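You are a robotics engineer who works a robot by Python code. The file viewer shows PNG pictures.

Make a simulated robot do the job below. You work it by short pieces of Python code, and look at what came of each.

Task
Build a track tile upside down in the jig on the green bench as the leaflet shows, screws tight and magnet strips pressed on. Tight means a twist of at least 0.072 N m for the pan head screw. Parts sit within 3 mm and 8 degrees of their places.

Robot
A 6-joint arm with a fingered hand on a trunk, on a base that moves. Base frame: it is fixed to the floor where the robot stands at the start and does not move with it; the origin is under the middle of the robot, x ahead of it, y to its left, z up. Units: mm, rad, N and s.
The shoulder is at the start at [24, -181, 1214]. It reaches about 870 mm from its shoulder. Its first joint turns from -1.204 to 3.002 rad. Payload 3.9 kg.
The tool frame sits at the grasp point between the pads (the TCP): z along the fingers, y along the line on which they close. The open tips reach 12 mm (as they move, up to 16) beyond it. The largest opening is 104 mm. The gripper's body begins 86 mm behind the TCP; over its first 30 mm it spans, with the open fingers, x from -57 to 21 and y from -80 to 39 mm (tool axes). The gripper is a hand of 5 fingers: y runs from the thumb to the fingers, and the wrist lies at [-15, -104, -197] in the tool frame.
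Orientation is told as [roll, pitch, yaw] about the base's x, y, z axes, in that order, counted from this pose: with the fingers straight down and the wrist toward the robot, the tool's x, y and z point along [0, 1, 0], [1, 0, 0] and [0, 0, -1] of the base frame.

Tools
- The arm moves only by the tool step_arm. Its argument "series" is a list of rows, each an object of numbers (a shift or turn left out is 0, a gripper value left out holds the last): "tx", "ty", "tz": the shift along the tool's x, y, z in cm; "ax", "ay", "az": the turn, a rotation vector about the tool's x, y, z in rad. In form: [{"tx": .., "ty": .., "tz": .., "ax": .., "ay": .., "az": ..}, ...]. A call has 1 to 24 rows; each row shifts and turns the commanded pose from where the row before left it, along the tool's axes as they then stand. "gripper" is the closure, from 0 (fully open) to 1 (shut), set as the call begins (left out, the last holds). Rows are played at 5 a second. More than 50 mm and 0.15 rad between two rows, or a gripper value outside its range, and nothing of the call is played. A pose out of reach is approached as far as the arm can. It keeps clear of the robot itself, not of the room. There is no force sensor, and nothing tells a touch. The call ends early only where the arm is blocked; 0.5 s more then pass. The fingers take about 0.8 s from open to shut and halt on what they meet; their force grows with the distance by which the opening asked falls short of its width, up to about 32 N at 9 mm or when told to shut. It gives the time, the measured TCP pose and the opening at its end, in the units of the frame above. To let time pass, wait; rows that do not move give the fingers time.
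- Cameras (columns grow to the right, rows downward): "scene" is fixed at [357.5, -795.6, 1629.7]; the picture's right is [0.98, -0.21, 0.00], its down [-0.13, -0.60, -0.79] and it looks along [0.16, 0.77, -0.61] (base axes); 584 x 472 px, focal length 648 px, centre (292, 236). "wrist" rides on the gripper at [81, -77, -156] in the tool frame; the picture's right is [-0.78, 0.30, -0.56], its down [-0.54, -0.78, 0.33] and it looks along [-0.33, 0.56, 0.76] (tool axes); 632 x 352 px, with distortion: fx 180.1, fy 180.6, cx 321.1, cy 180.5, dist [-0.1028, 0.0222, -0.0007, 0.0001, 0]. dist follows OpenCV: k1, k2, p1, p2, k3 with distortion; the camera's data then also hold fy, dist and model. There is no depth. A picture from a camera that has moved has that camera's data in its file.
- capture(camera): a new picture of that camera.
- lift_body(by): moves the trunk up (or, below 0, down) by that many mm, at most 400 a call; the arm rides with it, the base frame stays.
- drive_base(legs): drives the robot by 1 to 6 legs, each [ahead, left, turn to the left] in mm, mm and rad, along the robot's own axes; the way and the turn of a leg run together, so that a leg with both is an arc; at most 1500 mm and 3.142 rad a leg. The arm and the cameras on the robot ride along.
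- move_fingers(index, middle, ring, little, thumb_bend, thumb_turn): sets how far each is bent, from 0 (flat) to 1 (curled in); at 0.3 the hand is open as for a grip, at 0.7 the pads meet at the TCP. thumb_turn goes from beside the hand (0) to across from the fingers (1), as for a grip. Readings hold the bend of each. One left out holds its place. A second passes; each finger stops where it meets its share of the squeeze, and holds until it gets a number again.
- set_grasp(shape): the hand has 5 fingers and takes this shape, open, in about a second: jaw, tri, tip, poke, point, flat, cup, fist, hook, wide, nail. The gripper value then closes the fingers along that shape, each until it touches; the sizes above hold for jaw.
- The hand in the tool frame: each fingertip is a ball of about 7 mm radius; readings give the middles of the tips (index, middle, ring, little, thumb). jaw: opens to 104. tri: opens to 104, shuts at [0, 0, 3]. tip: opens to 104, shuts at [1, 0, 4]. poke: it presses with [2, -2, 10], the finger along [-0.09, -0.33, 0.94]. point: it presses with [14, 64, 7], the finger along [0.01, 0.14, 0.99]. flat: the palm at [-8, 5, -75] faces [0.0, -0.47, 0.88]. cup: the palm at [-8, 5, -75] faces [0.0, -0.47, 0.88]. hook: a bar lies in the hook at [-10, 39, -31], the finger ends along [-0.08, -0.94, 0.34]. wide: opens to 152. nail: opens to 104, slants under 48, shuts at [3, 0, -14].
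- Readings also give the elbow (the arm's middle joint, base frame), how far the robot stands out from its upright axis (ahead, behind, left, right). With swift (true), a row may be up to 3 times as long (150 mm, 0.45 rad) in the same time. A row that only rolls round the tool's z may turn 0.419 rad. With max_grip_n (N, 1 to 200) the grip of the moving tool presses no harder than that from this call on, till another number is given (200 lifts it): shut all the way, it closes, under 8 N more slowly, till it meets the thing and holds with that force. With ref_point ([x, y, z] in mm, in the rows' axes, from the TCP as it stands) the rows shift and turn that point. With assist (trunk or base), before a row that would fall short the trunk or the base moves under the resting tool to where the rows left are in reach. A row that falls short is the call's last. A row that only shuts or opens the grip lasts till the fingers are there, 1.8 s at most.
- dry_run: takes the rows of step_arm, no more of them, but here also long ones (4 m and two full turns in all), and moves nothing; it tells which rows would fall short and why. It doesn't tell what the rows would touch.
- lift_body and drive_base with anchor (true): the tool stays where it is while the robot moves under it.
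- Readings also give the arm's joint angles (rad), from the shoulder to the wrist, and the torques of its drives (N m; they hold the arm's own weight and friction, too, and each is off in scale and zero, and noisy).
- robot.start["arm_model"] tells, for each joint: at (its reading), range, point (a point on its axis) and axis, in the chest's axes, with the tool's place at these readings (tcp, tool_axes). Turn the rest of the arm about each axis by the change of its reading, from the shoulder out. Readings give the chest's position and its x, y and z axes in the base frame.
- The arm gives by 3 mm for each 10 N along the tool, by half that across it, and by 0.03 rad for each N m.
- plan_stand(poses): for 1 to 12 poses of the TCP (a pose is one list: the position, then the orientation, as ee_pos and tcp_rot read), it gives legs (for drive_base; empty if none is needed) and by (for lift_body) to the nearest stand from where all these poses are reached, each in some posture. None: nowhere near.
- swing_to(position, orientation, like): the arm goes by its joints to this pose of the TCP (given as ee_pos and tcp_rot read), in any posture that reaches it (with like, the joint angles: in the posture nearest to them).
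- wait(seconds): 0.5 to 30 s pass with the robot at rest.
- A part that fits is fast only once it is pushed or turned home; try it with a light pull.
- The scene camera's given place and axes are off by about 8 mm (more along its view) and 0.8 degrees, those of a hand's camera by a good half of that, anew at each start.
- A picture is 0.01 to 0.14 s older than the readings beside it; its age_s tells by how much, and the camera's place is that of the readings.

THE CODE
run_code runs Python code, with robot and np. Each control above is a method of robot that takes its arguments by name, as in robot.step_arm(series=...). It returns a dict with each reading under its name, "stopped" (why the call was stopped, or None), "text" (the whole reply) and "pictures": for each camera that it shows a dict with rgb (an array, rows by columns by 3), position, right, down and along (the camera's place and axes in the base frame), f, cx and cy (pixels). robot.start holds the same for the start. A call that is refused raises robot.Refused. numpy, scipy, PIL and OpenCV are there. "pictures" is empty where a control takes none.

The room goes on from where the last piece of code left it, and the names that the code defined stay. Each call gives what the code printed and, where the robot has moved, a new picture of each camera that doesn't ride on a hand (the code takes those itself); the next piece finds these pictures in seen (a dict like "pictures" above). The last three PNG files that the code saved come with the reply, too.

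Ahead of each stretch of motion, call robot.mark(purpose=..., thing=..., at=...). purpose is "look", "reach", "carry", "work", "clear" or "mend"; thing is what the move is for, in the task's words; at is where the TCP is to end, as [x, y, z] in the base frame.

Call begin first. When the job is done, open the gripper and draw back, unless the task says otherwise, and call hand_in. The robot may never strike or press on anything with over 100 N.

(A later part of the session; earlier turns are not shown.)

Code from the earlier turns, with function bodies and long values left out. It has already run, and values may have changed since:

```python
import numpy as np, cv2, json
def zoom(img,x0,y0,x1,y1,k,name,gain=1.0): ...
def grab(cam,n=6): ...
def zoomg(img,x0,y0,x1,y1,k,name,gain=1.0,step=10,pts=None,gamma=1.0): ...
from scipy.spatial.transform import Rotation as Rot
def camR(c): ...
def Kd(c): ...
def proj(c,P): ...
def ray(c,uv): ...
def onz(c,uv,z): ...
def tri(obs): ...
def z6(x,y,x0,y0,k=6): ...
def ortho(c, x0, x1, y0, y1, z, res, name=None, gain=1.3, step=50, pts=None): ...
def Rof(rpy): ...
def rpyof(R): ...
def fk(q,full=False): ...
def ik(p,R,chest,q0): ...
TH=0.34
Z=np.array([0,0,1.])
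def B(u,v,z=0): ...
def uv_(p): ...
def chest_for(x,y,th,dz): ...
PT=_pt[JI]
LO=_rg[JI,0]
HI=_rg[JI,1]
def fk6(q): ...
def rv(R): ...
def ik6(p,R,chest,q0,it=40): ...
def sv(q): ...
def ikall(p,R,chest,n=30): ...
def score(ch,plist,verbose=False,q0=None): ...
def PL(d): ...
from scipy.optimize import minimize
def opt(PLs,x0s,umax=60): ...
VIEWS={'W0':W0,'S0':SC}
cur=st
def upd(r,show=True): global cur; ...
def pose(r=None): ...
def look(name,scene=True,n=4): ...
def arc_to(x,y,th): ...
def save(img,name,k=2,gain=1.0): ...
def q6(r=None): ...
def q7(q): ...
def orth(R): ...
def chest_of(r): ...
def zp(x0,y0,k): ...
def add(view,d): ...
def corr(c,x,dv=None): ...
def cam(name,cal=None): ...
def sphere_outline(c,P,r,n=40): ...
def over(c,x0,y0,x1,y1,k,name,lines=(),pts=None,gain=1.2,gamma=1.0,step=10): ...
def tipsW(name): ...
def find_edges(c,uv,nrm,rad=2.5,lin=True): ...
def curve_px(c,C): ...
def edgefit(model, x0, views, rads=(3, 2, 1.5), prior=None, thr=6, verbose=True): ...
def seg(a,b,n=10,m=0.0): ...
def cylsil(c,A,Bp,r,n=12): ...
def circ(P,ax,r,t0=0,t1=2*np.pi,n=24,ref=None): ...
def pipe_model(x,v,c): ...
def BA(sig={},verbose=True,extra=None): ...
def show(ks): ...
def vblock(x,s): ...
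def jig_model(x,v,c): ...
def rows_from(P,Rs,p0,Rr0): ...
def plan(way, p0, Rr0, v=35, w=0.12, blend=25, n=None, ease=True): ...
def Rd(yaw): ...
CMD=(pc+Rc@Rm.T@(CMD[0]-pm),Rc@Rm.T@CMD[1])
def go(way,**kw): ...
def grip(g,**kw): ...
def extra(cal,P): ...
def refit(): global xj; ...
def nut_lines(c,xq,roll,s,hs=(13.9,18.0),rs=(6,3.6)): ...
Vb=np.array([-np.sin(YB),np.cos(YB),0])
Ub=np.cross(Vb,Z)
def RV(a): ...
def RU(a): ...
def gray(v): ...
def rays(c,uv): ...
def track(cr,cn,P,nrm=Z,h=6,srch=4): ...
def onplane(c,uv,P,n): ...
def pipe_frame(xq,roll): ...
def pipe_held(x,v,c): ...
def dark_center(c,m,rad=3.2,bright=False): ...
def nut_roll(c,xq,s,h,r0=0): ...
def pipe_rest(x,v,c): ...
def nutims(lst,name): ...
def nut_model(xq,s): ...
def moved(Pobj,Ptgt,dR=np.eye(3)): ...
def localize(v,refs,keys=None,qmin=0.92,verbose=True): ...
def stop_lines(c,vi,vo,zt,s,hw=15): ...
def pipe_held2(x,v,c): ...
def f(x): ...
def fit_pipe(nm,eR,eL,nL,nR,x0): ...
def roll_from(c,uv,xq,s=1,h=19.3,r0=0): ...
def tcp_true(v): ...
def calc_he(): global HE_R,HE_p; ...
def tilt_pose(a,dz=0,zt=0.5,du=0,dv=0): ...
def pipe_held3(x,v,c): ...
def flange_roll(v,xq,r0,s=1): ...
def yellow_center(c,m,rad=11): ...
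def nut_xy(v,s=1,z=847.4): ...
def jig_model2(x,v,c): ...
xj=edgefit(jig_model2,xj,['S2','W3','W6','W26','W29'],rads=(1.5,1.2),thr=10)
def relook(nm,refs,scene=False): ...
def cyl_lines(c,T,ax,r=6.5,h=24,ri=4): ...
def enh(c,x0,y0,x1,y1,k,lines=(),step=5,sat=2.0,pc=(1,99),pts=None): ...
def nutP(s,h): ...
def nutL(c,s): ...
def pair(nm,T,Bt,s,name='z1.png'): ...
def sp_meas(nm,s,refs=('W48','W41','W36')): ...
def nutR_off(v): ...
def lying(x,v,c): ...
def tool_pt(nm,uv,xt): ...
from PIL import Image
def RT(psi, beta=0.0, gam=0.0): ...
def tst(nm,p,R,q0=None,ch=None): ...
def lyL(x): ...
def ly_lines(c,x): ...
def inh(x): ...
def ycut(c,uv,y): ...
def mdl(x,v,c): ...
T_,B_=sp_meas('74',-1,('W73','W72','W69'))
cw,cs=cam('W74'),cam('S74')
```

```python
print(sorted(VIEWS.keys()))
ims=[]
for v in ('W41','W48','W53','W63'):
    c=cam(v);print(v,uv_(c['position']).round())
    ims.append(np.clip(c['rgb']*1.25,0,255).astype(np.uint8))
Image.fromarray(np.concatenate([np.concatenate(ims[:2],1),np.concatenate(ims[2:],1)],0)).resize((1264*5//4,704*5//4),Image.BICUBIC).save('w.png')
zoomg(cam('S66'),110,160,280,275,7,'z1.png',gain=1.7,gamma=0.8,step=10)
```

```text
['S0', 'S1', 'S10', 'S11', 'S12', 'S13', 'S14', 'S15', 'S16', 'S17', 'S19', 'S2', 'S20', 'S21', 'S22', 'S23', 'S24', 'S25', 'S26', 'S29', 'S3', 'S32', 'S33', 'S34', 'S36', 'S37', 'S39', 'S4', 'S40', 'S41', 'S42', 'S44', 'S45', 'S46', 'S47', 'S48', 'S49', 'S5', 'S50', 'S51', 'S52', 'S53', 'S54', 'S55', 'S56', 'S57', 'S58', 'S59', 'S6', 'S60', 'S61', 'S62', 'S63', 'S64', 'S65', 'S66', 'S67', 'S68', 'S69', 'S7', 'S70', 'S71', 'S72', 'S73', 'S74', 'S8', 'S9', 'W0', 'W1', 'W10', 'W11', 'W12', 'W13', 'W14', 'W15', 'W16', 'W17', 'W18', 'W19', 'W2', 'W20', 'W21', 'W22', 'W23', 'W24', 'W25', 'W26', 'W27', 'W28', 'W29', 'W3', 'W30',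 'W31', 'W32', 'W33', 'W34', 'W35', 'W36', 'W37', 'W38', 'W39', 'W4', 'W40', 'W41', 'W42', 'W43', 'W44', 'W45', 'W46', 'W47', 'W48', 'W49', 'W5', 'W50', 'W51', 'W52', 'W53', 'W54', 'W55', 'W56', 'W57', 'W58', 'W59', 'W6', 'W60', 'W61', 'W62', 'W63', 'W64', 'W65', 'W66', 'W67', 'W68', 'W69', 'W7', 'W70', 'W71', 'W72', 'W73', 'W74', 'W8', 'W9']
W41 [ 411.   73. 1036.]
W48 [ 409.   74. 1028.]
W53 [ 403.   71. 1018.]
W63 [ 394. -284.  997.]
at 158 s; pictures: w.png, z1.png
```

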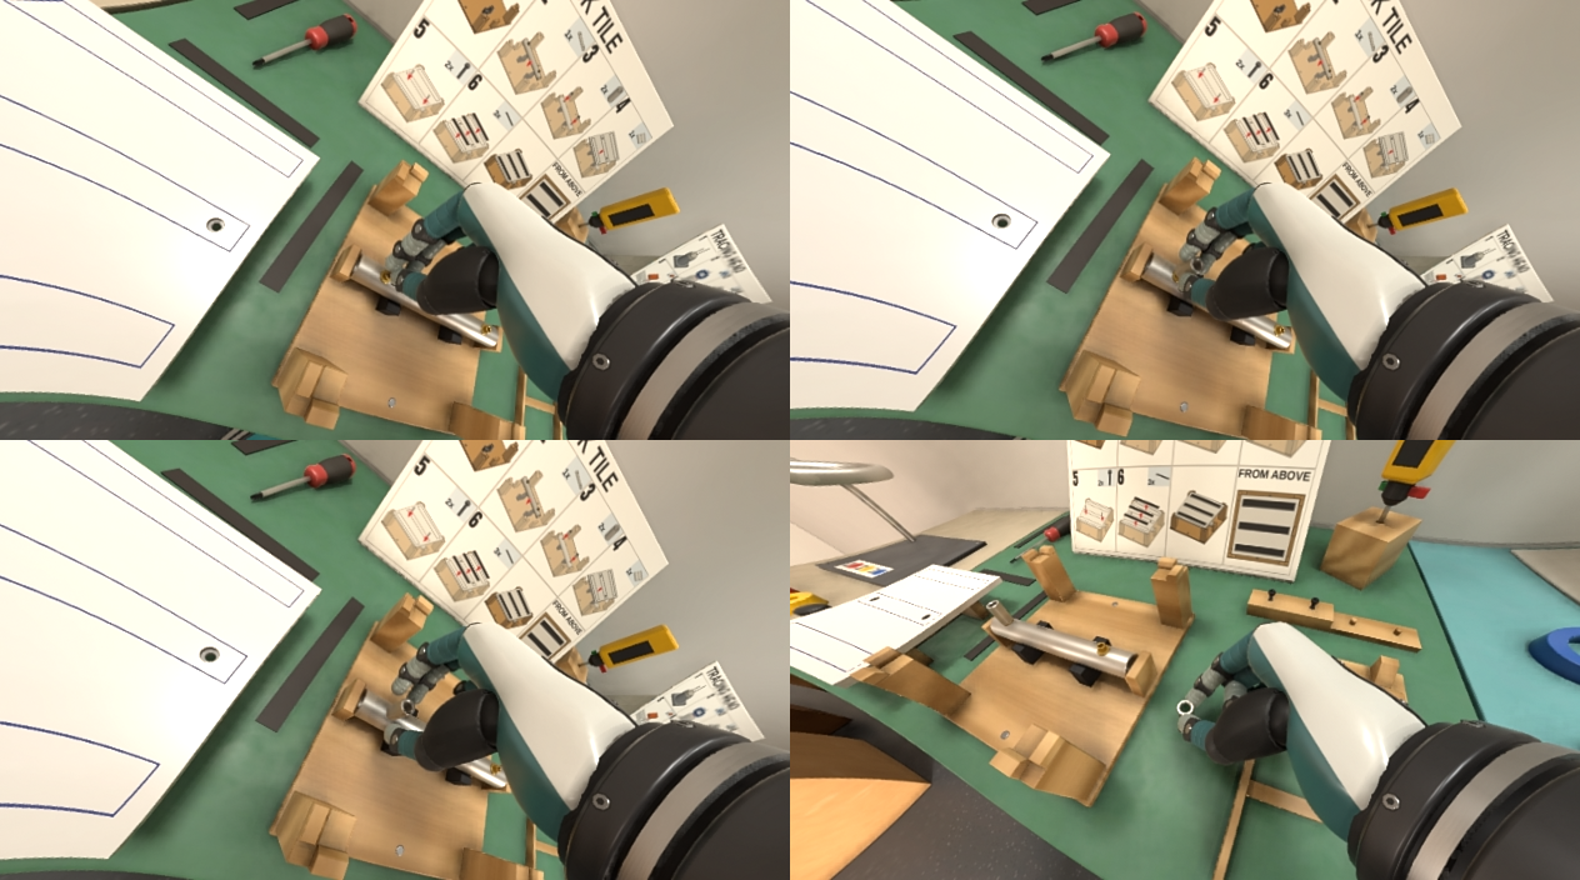

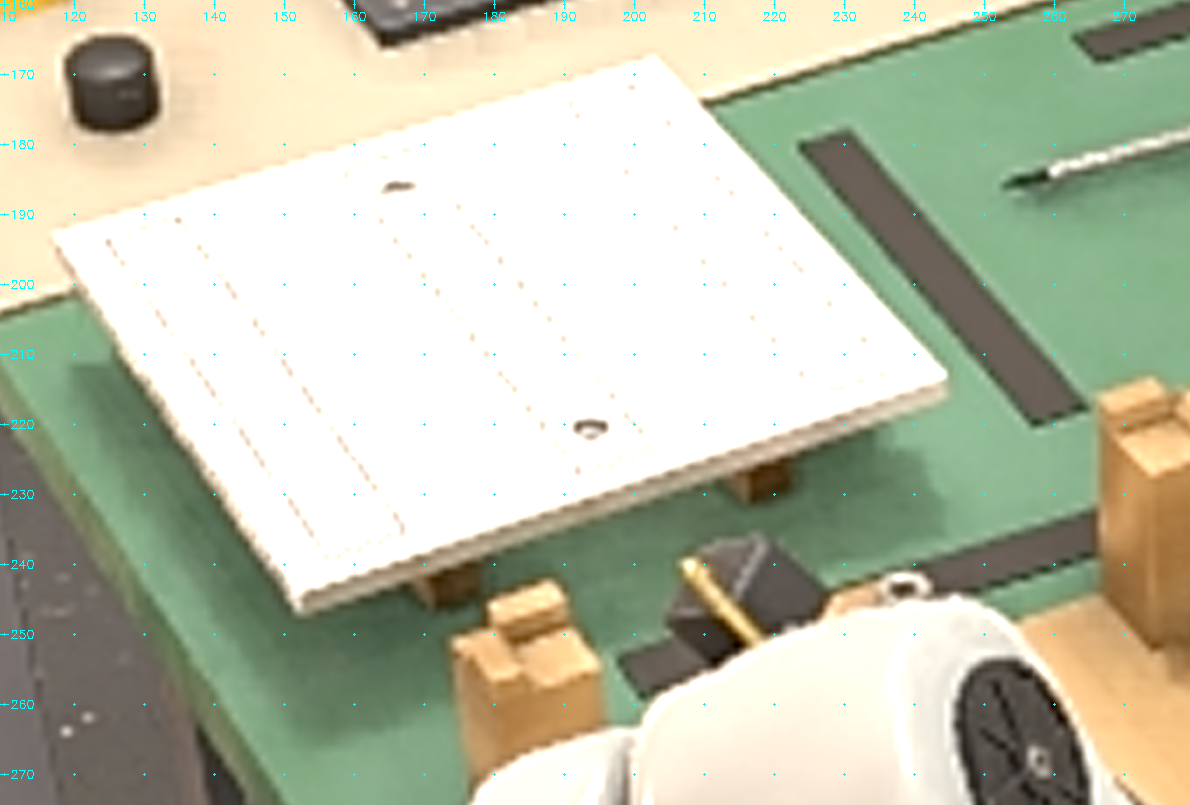

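```python
cs=cam('S66')
for px in [(172,246.5),(178,244.6),(217,231.3),(222.6,229.2),(168.5,243.5)]: print(px,uv_(onz(cs,px,801.7)).round(1))
show(['plFL','plFR','plBL','plBR','phL','phR'])
zoomg(cam('W63'),0,80,200,220,6,'z1.png',gain=1.5,gamma=0.8,step=10)
for v in [k for k in VIEWS if k[0]=='W']:
    c=cam(v);m=proj(c,B(400,200,820))[0];q=(B(400,200,820)-c['position'])@camR(c)
    if q[2]>0 and 0<m[0]<632 and 0<m[1]<352 and np.hypot(q[0],q[1])/q[2]<2.2: print(v,uv_(c['position']).round(),m.round(),end=' | ')
```

```text
(172, 246.5) [397.4 132.2 801.7]
(178, 244.6) [410.2 131.9 801.7]
(217, 231.3) [497.6 133.  801.7]
(222.6, 229.2) [510.8 133.8 801.7]
(168.5, 243.5) [394.9 144.7 801.7]
plFL [227.6 398.3 848.6] [347.5 299.6 848.6] [0.61 0.95 0.46]
plFR [296.  211.6 848.6] [349.6 100.8 848.6] [0.52 0.76 0.46]
plBL [414.5 468.  848.6] [546.8 303.  848.6] [0.65 1.07 0.46]
plBR [483.  280.6 848.6] [549.  103.5 848.6] [0.37 0.56 0.41]
phL [330.2 408.2 847.9] [447.4 274.7 847.9] [0.64 1.64 1.25]
phR [379.1 273.6 847.9] [448.6 131.6 847.9] [0.55 1.37 1.25]
W1 [ 439. -311. 1389.] [164.  88.] | W2 [ 440. -312. 1508.] [168. 112.] | W41 [ 411.   73. 1036.] [ 41. 192.] | W48 [ 409.   74. 1028.] [ 22. 189.] | W49 [ 403.   72. 1024.] [ 13. 188.] | W50 [ 403.   70. 1025.] [ 12. 186.] | W51 [ 401.   69. 1020.] [  4. 182.] | W52 [ 403.   71. 1019.] [  3. 184.] | W53 [ 403.   71. 1018.] [  3. 185.] | W63 [ 394. -284.  997.] [ 77. 164.] | W64 [ 393. -286.  992.] [ 74. 161.] | W65 [ 393. -286.  992.] [ 74. 161.] |
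at 158 s; pictures: z1.png
```

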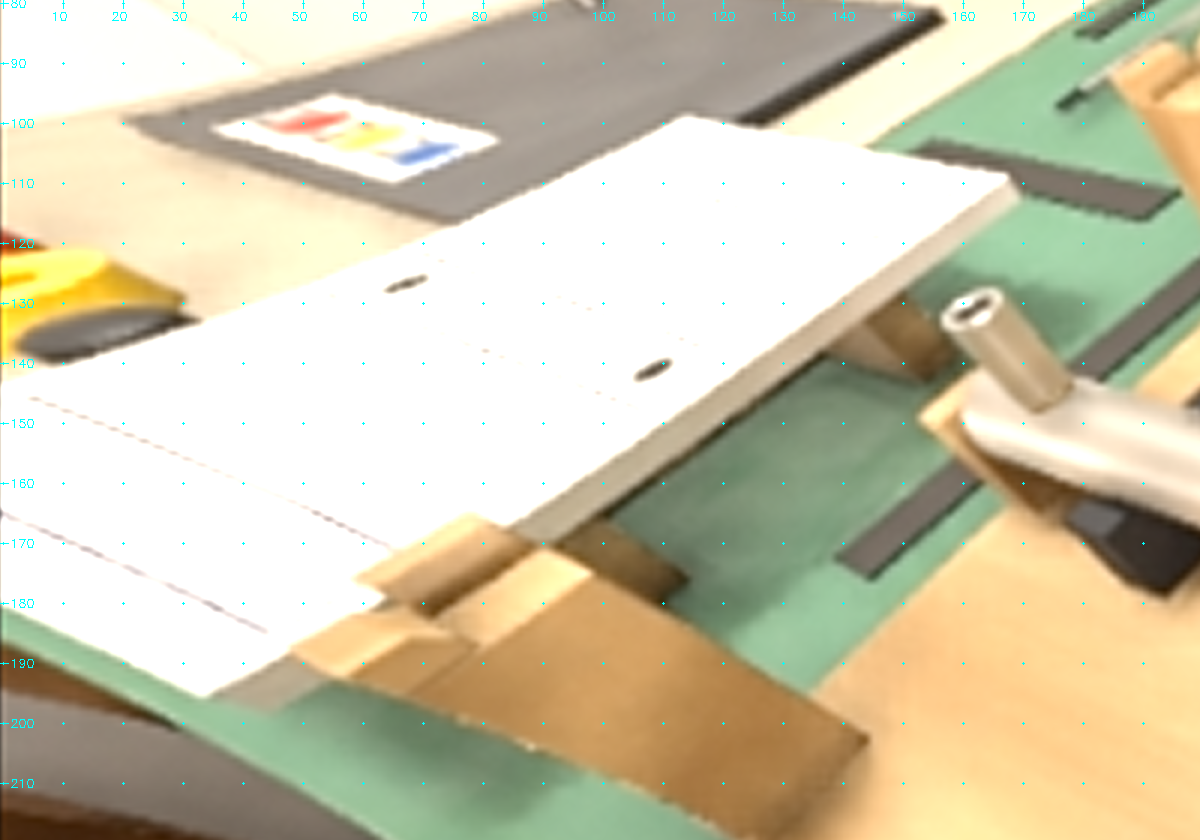

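```python
def plF(x):
    C=B(x[0],x[1],x[2]);Rp=Rot.from_rotvec([0,0,TH+x[3]]).as_matrix();return C,Rp
def pl_model(x,v,c):
    C,Rp=plF(x);a,b,t=x[4]/2,x[5]/2,x[6]
    P=lambda i,j,k=0:C+Rp@np.array([i*a,j*b,-k*t])
    L=[]
    if v[0]=='S':
        L=[seg(P(-1,1),P(1,1),14,.05),seg(P(1,1),P(1,-1),14,.05),seg(P(-1,-1,1),P(1,-1,1),14,.05),seg(P(-1,-1,1),P(-1,1,1),14,.05)]
    elif v in('W41','W48','W53'):
        L=[seg(P(1,0.8),P(1,-1),14,.05),seg(P(-1,-1),P(1,-1),20,.03),seg(P(-1,-1),P(-1,-0.75),6,.05)]
    elif v=='W63':
        L=[seg(P(-.8,1),P(1,1),14,.05),seg(P(1,1),P(1,-1),14,.05),seg(P(-.4,-1,1),P(1,-1,1),14,.05),seg(P(-.4,-1),P(1,-1),14,.05),seg(P(-1,-1),P(-1,-0.4),8,.05)]
    elif v=='W74':
        L=[seg(P(.2,-1,1),P(1,-1,1),10,.05),seg(P(.2,-1),P(1,-1),10,.05),seg(P(1,-1),P(1,-.7),6,.05)]
    return L
xp=edgefit(pl_model,[448.2,202,848,0.012,200,200,6],['S66','W41','W48','W53','W63','W74'],rads=(3,2,1.5),thr=4)
print(xp)
C,Rp=plF(xp)
ims=[]
for v in ('W41','W53'):
    c=cam(v)
    res=0.25;xs=np.arange(110,-110,-res);ys=np.arange(10,-110,-res);X,Y=np.meshgrid(xs,ys,indexing='ij')
    P=C+np.c_[X.ravel(),Y.ravel(),np.zeros(X.size)]@Rp.T;uvp=proj(c,P).astype(np.float32)
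    im=cv2.remap(np.asarray(c['rgb'],np.float32),uvp[:,0].reshape(X.shape),uvp[:,1].reshape(X.shape),cv2.INTER_CUBIC);im=np.clip(im,0,255).astype(np.uint8).copy()
    for x in range(-100,101,10):
        cv2.putText(im,str(x),(2,int((110-x)/res)+4),0,0.35,(255,0,0),1)
        for y in range(-100,11,10): cv2.circle(im,(int((10-y)/res),int((110-x)/res)),1,(255,0,0),-1)
    ims.append(im)
Image.fromarray(np.concatenate(ims,1)).save('z1.png')
```

```text
S66 ['-0.14(14)', '0.10(14)', '0.00(14)', '-0.43(13)']
W41 ['-0.10(14)', '-0.10(20)', '0.02(6)']
W48 ['-0.10(14)', '0.20(20)', '0.61(3)']
W53 ['0.10(14)', '0.20(20)', '0.34(3)']
W63 ['0.29(13)', '0.30(14)', '0.20(14)', '0.08(14)', '-0.81(8)']
W74 ['-0.14(10)', '-0.53(9)', '0.20(3)']
[447.55 201.68 849.02   0.01 200.14 200.26   8.07]
at 158 s; pictures: z1.png
```

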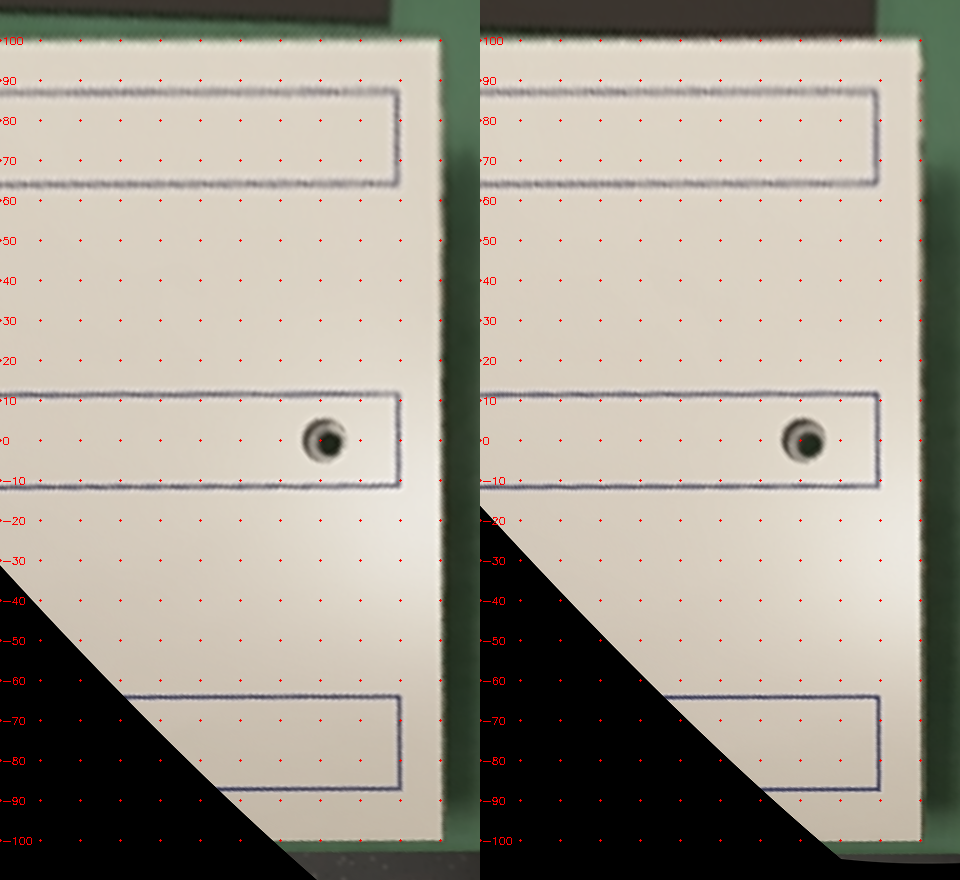

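```python
def RP(psi,al,ro=0.):
    # near-horizontal hand, thumb on top: z heads psi deg left of +u (bench), dips by al deg; ro: roll about z
    ps=TH+np.radians(psi);a=np.radians(al)
    z=np.array([np.cos(a)*np.cos(ps),np.cos(a)*np.sin(ps),-np.sin(a)]);x=np.array([np.sin(ps),-np.cos(ps),0]);y=np.cross(z,x)
    return np.c_[x,y,z]@Rot.from_rotvec([0,0,np.radians(ro)]).as_matrix()
print(np.round([uv_(c) for c in RP(0,20).T],2))
for base in [(-200,0,0.6,0),(-250,100,0.3,0),(-200,0,1.0,0),(-200,0,0.6,-200),(-250,100,0.3,-200),(-200,-100,1.0,-200),(-250,200,0.,-100)]:
    b=B(base[0],base[1]);ch=chest_for(b[0],b[1],TH+base[2],base[3])
    print(base,'shoulder',uv_(ch[0]+ch[1]@PT[1]).round())
    for nm,p,R in [('pick',B(375,150,845),RP(-15,20)),('place',B(409,-128,877),RP(-15,-10))]:
        for q in ikall(p,R,ch,14): print('   ',nm,q.round(2),'sv%d'%sv(q),'elbow',uv_(ch[0]+ch[1]@fk6(q)[2][2]).round())
```

```text
[[-0.   -1.    0.  ]
 [-0.34  0.   -0.94]
 [ 0.94  0.   -0.34]]
(-200, 0, 0.6, 0) shoulder [ -80. -134. 1214.]
    pick [ 0.47 -0.38  1.37 -0.81 -1.44 -2.22] sv96 elbow [-24.  53. 945.]
    pick [ 0.45 -0.13  1.65  2.58  1.63  0.74] sv103 elbow [ 23. -11. 923.]
    place [-0.11  0.23  1.85 -0.72 -1.07 -2.01] sv78 elbow [ -54. -209.  891.]
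    place [-0.12  0.68  2.06  2.82  1.32  1.19] sv79 elbow [  26. -313.  955.]
(-250, 100, 0.3, 0) shoulder [-174.  -63. 1214.]
    pick [ 0.52 -0.2   1.5   2.65  1.47  0.53] sv104 elbow [-29.  50. 938.]
    place [ 0.17  0.17  1.59 -0.54 -0.82 -2.33] sv65 elbow [-93. -98. 894.]
(-200, 0, 1.0, 0) shoulder [ -37.  -76. 1214.]
    pick [ 0.27  0.08  1.73 -0.47 -1.73 -2.02] sv101 elbow [ 39.  -7. 898.]
    place [-0.84  1.02  2.05 -0.4  -1.46 -0.99] sv25 elbow [ 137. -326. 1081.]
(-200, 0, 0.6, -200) shoulder [ -80. -134. 1014.]
    place [ 0.21  0.35  2.26 -0.47 -1.66 -2.43] sv61 elbow [  50. -184.  712.]
    place [-0.58  1.99  2.42  0.3  -1.54 -0.8 ] sv44 elbow [ 176. -326. 1105.]
(-250, 100, 0.3, -200) shoulder [-174.  -63. 1014.]
    place [ 0.44  0.23  1.97 -0.31 -1.4  -2.66] sv85 elbow [ -8. -92. 728.]
    place [-0.7   2.38  2.09  0.26 -1.03 -0.62] sv80 elbow [  69. -228. 1169.]
(-200, -100, 1.0, -200) shoulder [ -37. -176. 1014.]
(-250, 200, 0.0, -100) shoulder [-226.   22. 1114.]
    pick [ 0.61 -0.36  1.62  2.64  1.62  0.2 ] sv97 elbow [-36. 137. 867.]
    place [ 0.45  0.06  1.63 -0.23 -0.97 -2.85] sv82 elbow [-69.   1. 822.]
at 158 s; pictures: none, as the robot has not moved
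```

```python
def plate_poses(psi,off):
    Rk=RP(psi,20);zk=RP(psi,0)[:,2];g0=B(376,201.7-off,845);g1=B(409,-77.5-off,877)
    return [('pre',g0-zk*70+Z*12,Rk),('pick',g0,Rk),('lift',g0+Z*65,RP(psi,-15)),('over',g1+Z*35,RP(psi,-15)),('place',g1,RP(psi,-15)),('place0',g1,RP(psi,5)),('out',g1-zk*70,RP(psi,-5))]
qp=np.array([0.3,0,1.6,-0.6,-1.4,-2.1])
def sc2(x,PLs,verbose=False,q0=qp):
    b=B(x[0],x[1]);ch=chest_for(b[0],b[1],TH+x[2],x[3]);sc=9;q=q0
    for nm,p,R in PLs:
        q,e=ik6(p,R,ch,q,30);el=uv_(ch[0]+ch[1]@fk6(q)[2][2]);rad=np.hypot(el[0]-x[0],el[1]-x[1])
        s=min(np.minimum(q-LO,HI-q).min(),sv(q)/200,(rad-200)/200) if e<0.5 else -e/100
        if verbose: print('  ',nm,q.round(2),'e%.1f sv%d'%(e,sv(q)),'elbow',el.round(),'rad',round(rad))
        sc=min(sc,s)
    return sc
def opt2(PLs,x0,fixz=120,q0=qp,umax=-20):
    f=lambda y:-sc2([y[0]*100,y[1]*100,y[2]*0.2,fixz],PLs,q0=q0)+max(0,y[0]*100-umax)/100
    y=np.array([x0[0]/100,x0[1]/100,x0[2]/0.2]);s=minimize(f,y,method='Nelder-Mead',options={'maxfev':120,'initial_simplex':np.r_[[y],y+np.eye(3)*0.5]})
    return -s.fun,np.r_[s.x*[100,100,0.2],fixz]
for psi,off in [(0,40),(-15,50),(-25,58)]:
    P_=plate_poses(psi,off);s,x=opt2(P_,(-180,0,0.7));print(psi,off,round(s,2),x.round(2));sc2(x,P_,True)
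```

```text
0 40 0.31 [-303.39  -78.39    1.18  120.  ]
   pre [ 0.23  0.23  1.38 -0.31 -1.33 -1.94] e0.0 sv93 elbow [ -26.  -72. 1023.] rad 277
   pick [ 0.37  0.33  1.1  -0.22 -1.18 -1.97] e0.0 sv82 elbow [  18.  -49. 1046.] rad 322
   lift [ 0.27  0.26  1.01 -1.06 -0.96 -1.43] e0.0 sv62 elbow [ -14.  -66. 1028.] rad 290
   over [-0.56  0.79  1.44 -0.72 -0.94 -0.97] e0.0 sv71 elbow [  45. -316. 1126.] rad 422
   place [-0.46  0.69  1.28 -0.85 -0.84 -0.93] e0.0 sv62 elbow [  27. -297. 1097.] rad 396
   place0 [-0.63  0.93  1.57 -0.19 -0.87 -1.21] e0.0 sv62 elbow [  75. -321. 1161.] rad 450
   out [-0.65  0.69  1.63 -0.61 -0.99 -1.11] e0.0 sv77 elbow [  11. -337. 1120.] rad 407
-15 50 0.33 [-307.08   32.85    1.04  120.  ]
   pre [ 0.21  0.2   1.41 -0.36 -1.41 -1.83] e0.0 sv96 elbow [ -44.   -1. 1018.] rad 265
   pick [ 0.31  0.32  1.2  -0.24 -1.27 -1.85] e0.0 sv86 elbow [   3.    2. 1038.] rad 312
   lift [ 0.24  0.23  1.06 -1.05 -1.1  -1.41] e0.0 sv70 elbow [ -30.    1. 1023.] rad 278
   over [-0.49  0.78  1.37 -0.64 -0.99 -1.  ] e0.0 sv72 elbow [  11. -239. 1118.] rad 418
   place [-0.39  0.69  1.21 -0.77 -0.89 -0.96] e0.0 sv65 elbow [  -2. -216. 1091.] rad 394
   place0 [-0.57  0.92  1.5  -0.11 -0.92 -1.22] e0.0 sv65 elbow [  39. -251. 1154.] rad 447
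   out [-0.57  0.7   1.58 -0.52 -1.06 -1.12] e0.0 sv80 elbow [ -22. -253. 1111.] rad 403
-25 58 0.35 [-299.63   29.46    1.03  120.  ]
   pre [ 0.31  0.16  1.28 -0.42 -1.47 -1.68] e0.0 sv93 elbow [ -31.   28. 1026.] rad 269
   pick [ 0.37  0.29  1.11 -0.3  -1.34 -1.7 ] e0.0 sv82 elbow [  13.   21. 1043.] rad 313
   lift [ 0.34  0.2   0.93 -1.07 -1.25 -1.33] e0.0 sv69 elbow [ -16.   31. 1032.] rad 284
   over [-0.37  0.72  1.36 -0.57 -1.15 -1.08] e0.0 sv77 elbow [  15. -218. 1095.] rad 400
   place [-0.29  0.64  1.19 -0.68 -1.05 -1.05] e0.0 sv72 elbow [   4. -194. 1073.] rad 377
   place0 [-0.45  0.86  1.49 -0.08 -1.1  -1.24] e0.0 sv69 elbow [  41. -236. 1129.] rad 432
   out [-0.42  0.61  1.55 -0.49 -1.23 -1.19] e0.0 sv84 elbow [ -20. -222. 1080.] rad 376
at 158 s; pictures: none, as the robot has not moved
```

```python
P_=plate_poses(-20,55)
for th in (0.86,1.05,1.25):
    print('th',th)
    for u in (-150,-200,-250,-300):
        print(u,[round(sc2([u,v,th,120],P_),2) for v in (-200,-150,-100,-50,0,50,100)])
ims=[]
Cj=B(xj[0],xj[1],0)
def orthoJ(c,x0,x1,y0,y1,z,res,gain=1.3,step=10):
    xs=np.arange(x1,x0,-res);ys=np.arange(y1,y0,-res);X,Y=np.meshgrid(xs,ys,indexing='ij')
    P=Cj+Z*z+np.outer(X.ravel(),Ub)+np.outer(Y.ravel(),Vb);uvp=proj(c,P).astype(np.float32)
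    im=cv2.remap(np.asarray(c['rgb'],np.float32),uvp[:,0].reshape(X.shape),uvp[:,1].reshape(X.shape),cv2.INTER_CUBIC);im=np.clip(im*gain,0,255).astype(np.uint8).copy()
    for x in np.arange(np.ceil(x0/step)*step,x1,step):
        cv2.putText(im,'%d'%x,(2,int((x1-x)/res)+4),0,0.35,(0,255,255),1)
        for y in np.arange(np.ceil(y0/step)*step,y1,step): cv2.circle(im,(int((y1-y)/res),int((x1-x)/res)),1,(0,255,255),-1)
    for y in np.arange(np.ceil(y0/step)*step,y1,step): cv2.putText(im,'%d'%y,(int((y1-y)/res)-12,10),0,0.35,(0,255,255),1)
    return im
ims=[orthoJ(cam(v),-120,-70,y0,y0+50,z,0.125,1.1) for v,y0,z in [('W63',-120,873),('W74',-120,873),('W66',-120,873),('W53',70,873)]]
Image.fromarray(np.concatenate(ims,1)).save('z1.png')
print([(v,uv_(cam(v)['position']).round()) for v in ('W63','W74','W66','W53')])
```

```text
th 0.86
-150 [np.float64(-2.44), np.float64(-0.37), np.float64(-0.21), np.float64(-0.32), np.float64(-0.46), np.float64(-0.53), np.float64(-0.49)]
-200 [np.float64(-2.76), np.float64(-1.97), np.float64(-0.06), np.float64(-0.11), np.float64(-0.22), np.float64(-0.28), np.float64(-0.25)]
-250 [np.float64(-1.88), np.float64(-0.97), np.float64(0.06), np.float64(0.11), np.float64(0.01), np.float64(-0.04), np.float64(-0.02)]
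-300 [np.float64(-3.48), np.float64(-2.92), np.float64(-2.22), np.float64(0.15), np.float64(0.23), np.float64(0.18), np.float64(0.19)]
th 1.05
-150 [np.float64(-1.8), np.float64(-0.12), np.float64(-0.12), np.float64(-0.26), np.float64(-0.33), np.float64(-0.32), np.float64(-0.2)]
-200 [np.float64(-2.2), np.float64(0.06), np.float64(0.08), np.float64(-0.04), np.float64(-0.09), np.float64(-0.07), np.float64(0.04)]
-250 [np.float64(-2.59), np.float64(-1.64), np.float64(0.25), np.float64(0.17), np.float64(0.13), np.float64(0.15), np.float64(0.15)]
-300 [np.float64(-3.0), np.float64(-2.36), np.float64(0.11), np.float64(0.27), np.float64(0.33), np.float64(0.3), np.float64(0.23)]
th 1.25
-150 [np.float64(0.02), np.float64(0.11), np.float64(-0.02), np.float64(-0.09), np.float64(-0.08), np.float64(-0.27), np.float64(-1.16)]
-200 [np.float64(0.1), np.float64(0.28), np.float64(0.18), np.float64(0.13), np.float64(0.11), np.float64(-0.89), np.float64(-1.41)]
-250 [np.float64(-1.98), np.float64(0.22), np.float64(0.33), np.float64(0.25), np.float64(0.12), np.float64(-1.83), np.float64(-2.21)]
-300 [np.float64(-2.47), np.float64(0.03), np.float64(0.26), np.float64(0.26), np.float64(0.18), np.float64(-0.15), np.float64(-1.4)]
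[('W63', array([ 394., -284.,  997.])), ('W74', array([ 409.,  -69., 1018.])), ('W66', array([ 385., -161.,  996.])), ('W53', array([ 403.,   71., 1018.]))]
at 158 s; pictures: z1.png
```

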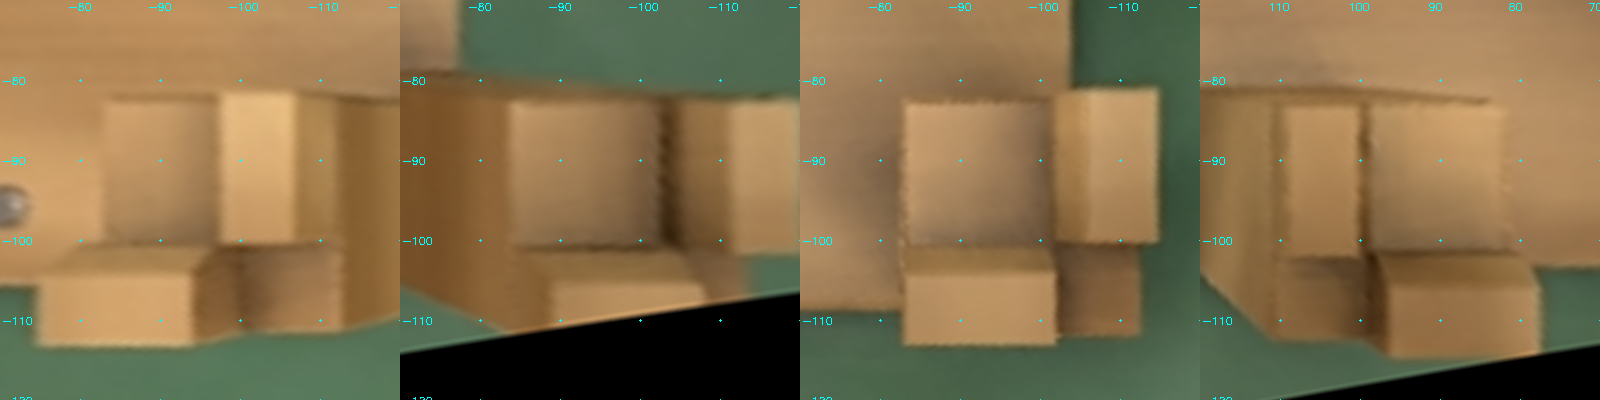

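```python
go([(CMD[0]+Z*75,CMD[1])],v=25)
look('75',n=6);localize('W75',['W74','W69','W48'])
upd(robot.set_grasp(shape='jaw'))
xb=[-232,-120,1.25,120];print(sc2(xb,plate_poses(-20,55),True))
b=B(xb[0],xb[1]);leg=arc_to(b[0],b[1],TH+xb[2]);print(leg)
g0=B(377,146.5,846.3)
robot.mark(purpose='reach',thing='plate',at=[float(x) for x in g0])
upd(robot.drive_base(legs=[leg]));print(cur['robot x, y, heading'],cur['stands out'],cur['trunk travel left (down, up)'])
CMD=pose()
look('76',n=6)
save(VIEWS['W76'],'w.png',2,1.1)
```

```text
t 159.3 stop None pos [504.7, 21.4, 939.1] uv [ 482.9 -148.1  939.1] rpy [-0.001, 0.028, 0.357] open 24.7
   q [0.227, 0.131, 0.0, 1.745, -0.323, -1.543, 0.78] tq [11.4, 5.35, 0.79, 5.47, -1.58, 0.4, 0.15] elbow uv [ 159. -342. 1023.]
   err uvz [ 2.3 -1.3 -0.4] rot mrad [-1. -0.  7.]
loc W75 26 ['plBR', 'vLflb', 'sAfl'] rms 0.05 dv [ 0.62 -0.89  0.32] [-0.53 -0.94  0.96]
t 160.2 stop None pos [504.8, 21.4, 938.7] uv [ 483.  -148.2  938.7] rpy [-0.001, 0.028, 0.357] open 96.1
   q [0.227, 0.131, 0.0, 1.745, -0.323, -1.541, 0.78] tq [11.23, 5.46, 0.94, 5.51, -1.79, 0.5, 0.1] elbow uv [ 159. -342. 1023.]
   pre [ 0.4   0.09  1.16 -0.49 -1.52 -1.55] e0.0 sv89 elbow [  18.  -29. 1035.] rad 266
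   pick [ 0.43  0.23  1.05 -0.37 -1.41 -1.57] e0.0 sv79 elbow [  62.  -37. 1046.] rad 305
   lift [ 0.44  0.13  0.8  -1.1  -1.37 -1.25] e0.0 sv63 elbow [  35.  -22. 1042.] rad 284
   over [-0.41  0.56  1.56 -0.65 -1.42 -1.12] e0.0 sv88 elbow [  82. -302. 1070.] rad 363
   place [-0.35  0.5   1.41 -0.73 -1.33 -1.08] e0.0 sv87 elbow [  68. -284. 1054.] rad 342
   place0 [-0.49  0.71  1.71 -0.18 -1.38 -1.16] e0.0 sv71 elbow [ 118. -319. 1104.] rad 403
   out [-0.4   0.4   1.67 -0.64 -1.44 -1.23] e0.0 sv94 elbow [  33. -294. 1046.] rad 317
0.31932399087640734
[70.81567800830642, 208.3573808902965, 0.389]
t 162.4 stop None pos [154.7, 295.0, 939.8] uv [244.2 226.5 939.8] rpy [-0.002, 0.028, 0.761] open 96.3
   q [0.229, 0.127, 0.0, 1.745, -0.326, -1.543, 0.778] tq [10.68, 5.76, 1.0, 5.18, -1.62, 0.53, 0.19] elbow uv [  22.  -80. 1026.]
[-171.0, -186.1, 1.606] [527.0, 326.0, 284.0, 422.0] [-440.0, 17.0]
at 163 s; pictures: scene, w.png
```

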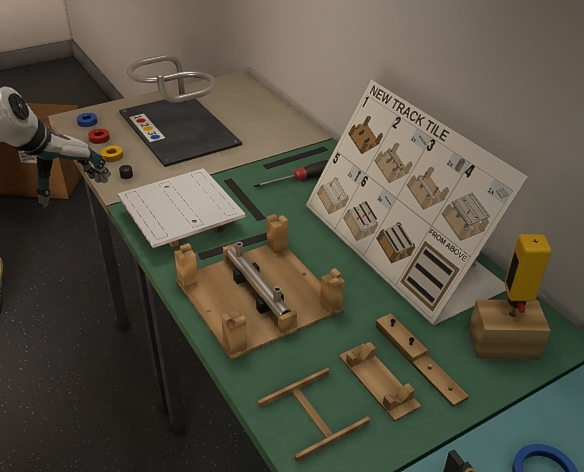

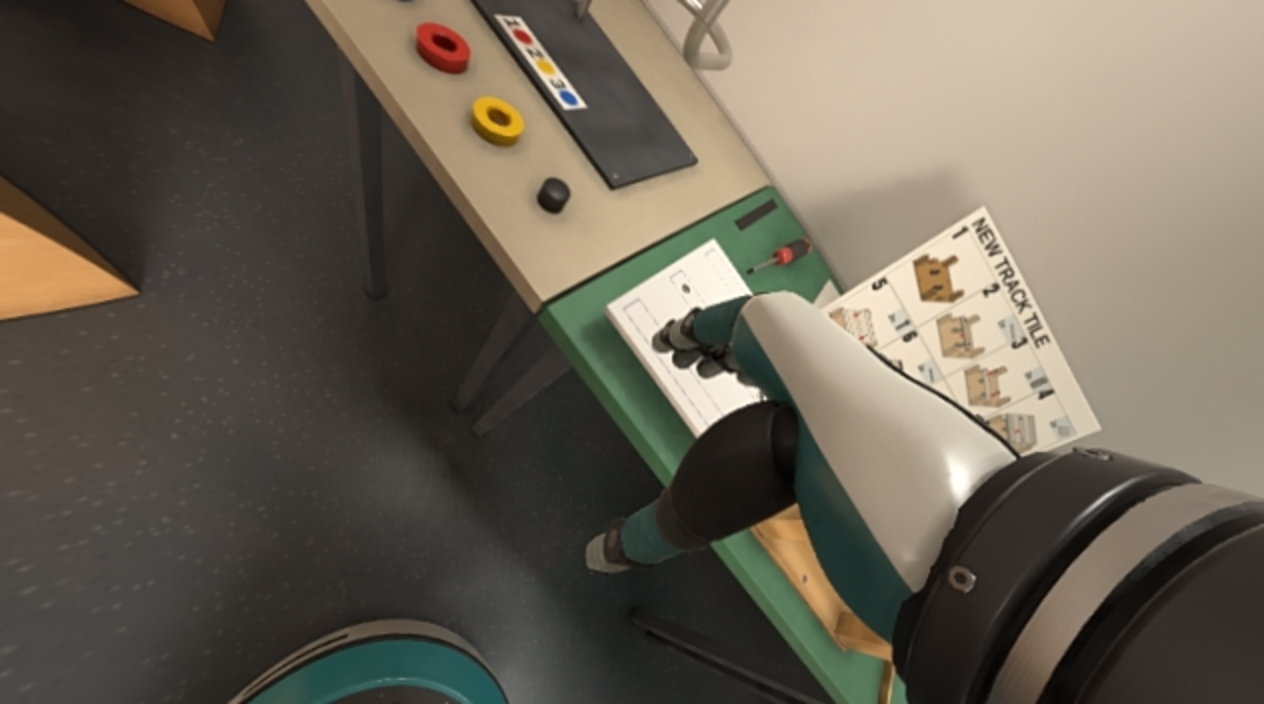

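```python
cs=cam('S76');cw=cam('W75')
for s in (1,-1):
    T0=nutP(s,39.2);ms=dark_center(cs,proj(cs,T0)[0],2.2);ob=[(cs,ms)]
    for v in ('W75','W74','W66','W63') if s==1 else ('W75','W74'):
        c=cam(v);m0=proj(c,T0)[0];rad=3.8*180/np.linalg.norm(T0-c['position'])*0.95
        ob.append((c,dark_center(c,m0,min(4.8,rad))))
    P,r=tri(ob);d=P-Cj;print(s,round(d@Ub,2),round(d@Vb,2),P[2].round(2),np.round(r,2).tolist())
Rk=RP(-20,23);zk=RP(-20,0)[:,2]
Ppre=g0-zk*62+Z*7
ch=chest_of(cur);qa=q6();qb,e=ik6(Ppre,Rk,ch,np.array([0.4,0.09,1.16,-0.49,-1.52,-1.55]));print(qa,qb,e)
def fkb(q,ch=None):
    ch=chest_of(cur) if ch is None else ch
    a,b_,_,_=fk6(q);return ch[0]+ch[1]@a,ch[1]@b_
pa,Ra=fkb(qa);print('fk err',pa-pose()[0],rv(Ra@pose()[1].T))
for t in np.linspace(0,1,9):
    p,R=fkb(qa+(qb-qa)*t);print(uv_(p).round(),'cam',uv_(p+R@np.array([81,-77,-156.])).round(),'tips',[uv_(p+R@np.array(k)).round() for k in ([6,50,3],[-43,50,-19],[0,-50,2])])
```

```text
code32:14: RuntimeWarning: invalid value encountered in divide
  wt=np.clip(((lo+hi)/2+0.15*(hi-lo)-a)/(0.4*(hi-lo)),0,1)*k;m=m+[(wt*X).sum()/wt.sum(),(wt*Y).sum()/wt.sum()]
1 nan nan nan [[nan, nan], [nan, nan], [nan, nan], [nan, nan], [nan, nan]]
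-1 -0.02 -70.96 872.94 [[-0.1, 0.07], [0.09, 0.13], [-0.01, -0.35]]
[ 0.23  0.13  1.75 -0.33 -1.54  0.78] [ 0.38  0.12  1.13 -0.41 -1.51 -1.55] 0.003338618291182938
fk err [-4.22 -0.25  1.35] [ 0. -0.  0.]
[240. 228. 941.] cam [ 140.  272. 1099.] tips [array([283., 254., 937.]), array([304., 209., 959.]), array([195., 207., 940.])]
[247. 215. 923.] cam [ 128.  266. 1064.] tips [array([283., 249., 914.]), array([311., 216., 946.]), array([207., 185., 925.])]
[255. 203. 908.] cam [ 120.  251. 1034.] tips [array([284., 241., 893.]), array([317., 223., 931.]), array([223., 165., 916.])]
[265. 191. 896.] cam [ 116.  230. 1010.] tips [array([285., 232., 873.]), array([319., 229., 914.]), array([242., 149., 911.])]
[276. 181. 886.] cam [119. 206. 993.] tips [array([286., 220., 856.]), array([319., 234., 896.]), array([263., 139., 910.])]
[288. 173. 878.] cam [127. 181. 982.] tips [array([289., 207., 840.]), array([317., 236., 876.]), array([285., 135., 910.])]
[299. 169. 870.] cam [141. 158. 979.] tips [array([292., 193., 827.]), array([312., 235., 855.]), array([306., 138., 909.])]
[310. 167. 862.] cam [161. 141. 981.] tips [array([296., 180., 816.]), array([306., 230., 834.]), array([324., 147., 906.])]
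[319. 168. 853.] cam [184. 130. 985.] tips [array([301., 168., 806.]), array([299., 221., 815.]), array([339., 160., 899.])]
at 163 s; pictures: none, as the robot has not moved
```

```python
T0=nutP(1,39.2);ob=[(cs,dark_center(cs,proj(cs,T0)[0],2.2))]
for v in ('W75','W74','W63'):
    c=cam(v);m0=proj(c,T0)[0];rad=min(4.8,3.8*180/np.linalg.norm(T0-c['position']));m=dark_center(c,m0,rad)
    if np.isfinite(m).all(): ob.append((c,m))
P,r=tri(ob);d=P-Cj;print(round(d@Ub,2),round(d@Vb,2),P[2].round(2),np.round(r,2).tolist())
def jway(qa,qb,pend,Rend,n=8):
    ch=chest_of(cur);p0,R0_=CMD;pa,Ra=fkb(qa,ch);pb,Rb=fkb(qb,ch);way=[]
    for t in np.linspace(0,1,n+1)[1:]:
        p,R=fkb(qa+(qb-qa)*t,ch)
        way.append((p+(p0-pa)*(1-t)+(pend-pb)*t,Rot.from_rotvec(rv(R0_@Ra.T)*(1-t)+rv(Rend@Rb.T)*t).as_matrix()@R))
    return way
go(jway(qa,qb,Ppre,Rk),v=35,w=0.145,blend=5,gripper=0.77,max_grip_n=200)
look('77',n=6);localize('W77',['W76','W48','W63'])
print(cur['fingertips'])
save(VIEWS['W77'],'w.png',2,1.1)
zoomg(cam('S77'),60,160,260,310,6,'z1.png',gain=1.4,gamma=0.8,step=10)
```

```text
-0.7 69.59 873.55 [[-0.13, 0.33], [-0.17, -0.04], [1.2, -1.24], [-0.48, 0.36]]
t 170.0 stop None pos [242.8, 263.6, 851.7] uv [316.8 167.5 851.7] rpy [0.002, 1.17, 3.134] open 25.1
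   q [0.379, 0.108, 0.0, 1.131, -0.428, -1.518, -1.541] tq [13.5, 4.26, 0.74, 4.86, -1.83, 0.01, 0.21] elbow uv [  31.  -34. 1044.]
   err uvz [-1.9 -0.2 -1.6] rot mrad [-0.9 -0.3 -0.4]
loc W77 19 ['plBR', 'sAfl', 'sAfr'] rms 0.05 dv [-0.44 -1.88 -0.63] [0.04 1.94 0.24]
[[6.3, 19.1, 3.9], [-10.0, 19.2, 3.0], [-26.8, 20.1, -0.1], [-42.5, 22.1, -11.6], [-0.6, -20.3, 2.7]]
at 170 s; pictures: scene, w.png, z1.png
```

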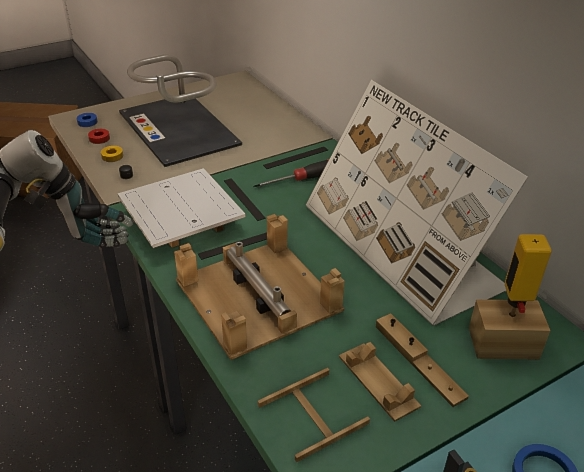

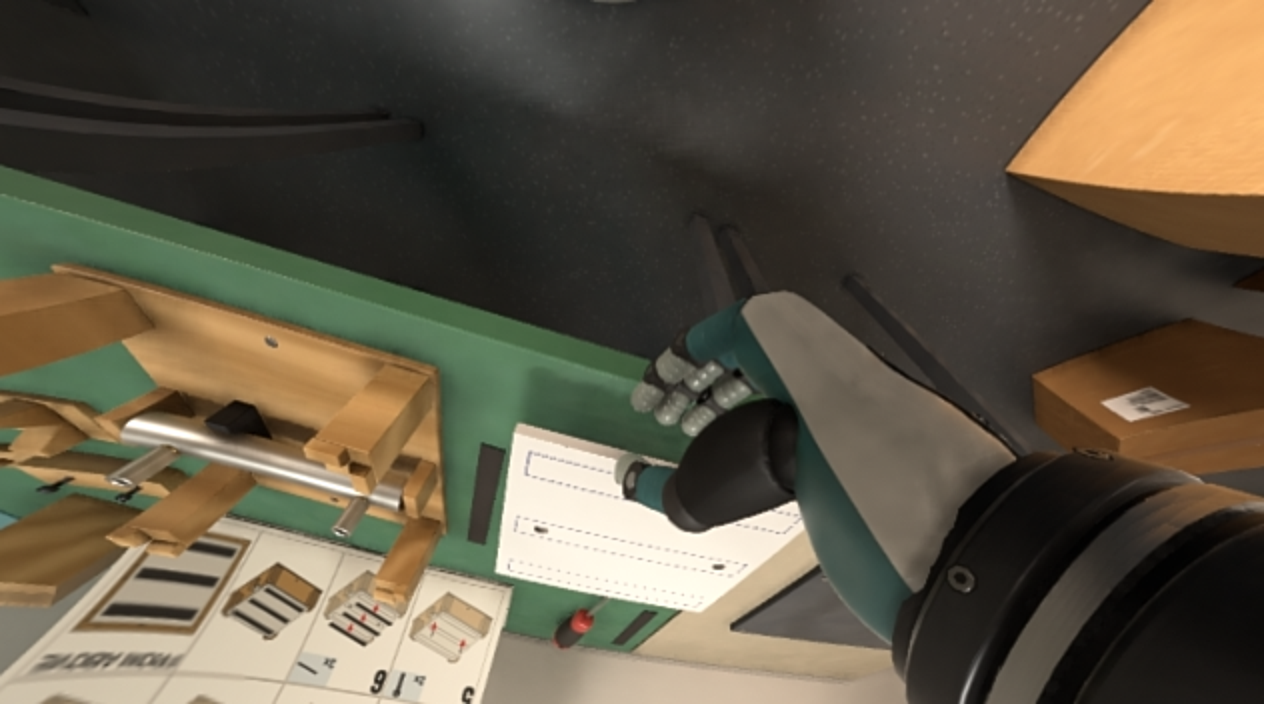

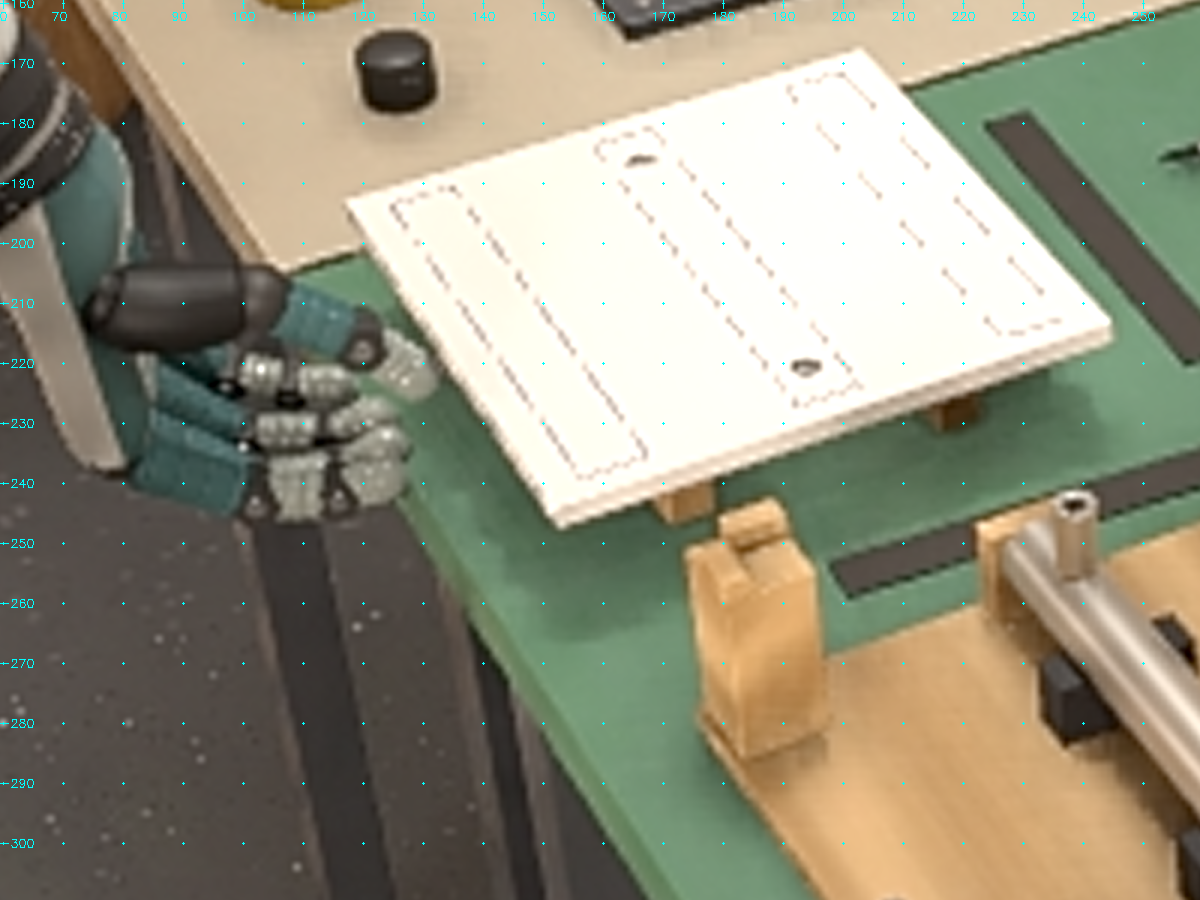

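```python
p,R=tcp_true('W77');print('true-cmd',uv_(p-CMD[0]),'rot',uv_(rv(R@CMD[1].T))*1e3)
for nm,px,xt in [('PIP',(102.4,242.8),15),('DIP',(115.6,242.2),14),('PIPbottom',(102.4,246),8),('thumbIP',(120.3,217.5),8)]:
    t=tool_pt('77',px,xt);print(nm,t.round(1),uv_(p+R@t).round(1))
cw,cs=cam('W77'),cam('S77')
tp=p+np.array(cur['fingertips'])@R.T;print(np.round([uv_(t) for t in tp],1))
C,Rp_=plF(xp);PP=lambda i,j,k=0:C+Rp_@np.array([i*100,j*100,-k*8])
L=lambda c:[sphere_outline(c,t,7) for t in tp]+[proj(c,seg(PP(-1,-1,k),PP(-1,1,k),20)) for k in (0,1)]+[proj(c,seg(PP(-1,-1),PP(1,-1),20))]+[proj(c,seg(B(330,0,801.5),B(327,300,801.5),20))]
a=over(cw,240,160,400,280,5,None,L(cw),gain=1.1);b_=over(cs,80,190,170,270,7.5,None,L(cs),gain=1.3,gamma=0.8)
Image.fromarray(np.concatenate([a,b_],1)).save('z1.png')
```

```text
true-cmd [-1.32 -1.15 -2.32] rot [-1.82  0.22 -1.65]
PIP [ 15.   30.3 -34.5] [271.4 167.4 836.6]
DIP [ 14.   23.  -10.8] [294.8 159.9 834. ]
PIPbottom [  8.   43.4 -31.6] [271.4 174.8 823.3]
thumbIP [  8.  -32.7 -16.3] [312.5 159.9 887.5]
[[311.6 161.9 831.9]
 [316.4 177.5 832.1]
 [319.2 194.4 832.5]
 [313.9 213.1 835.1]
 [327.4 163.6 868.6]]
at 170 s; pictures: z1.png
```

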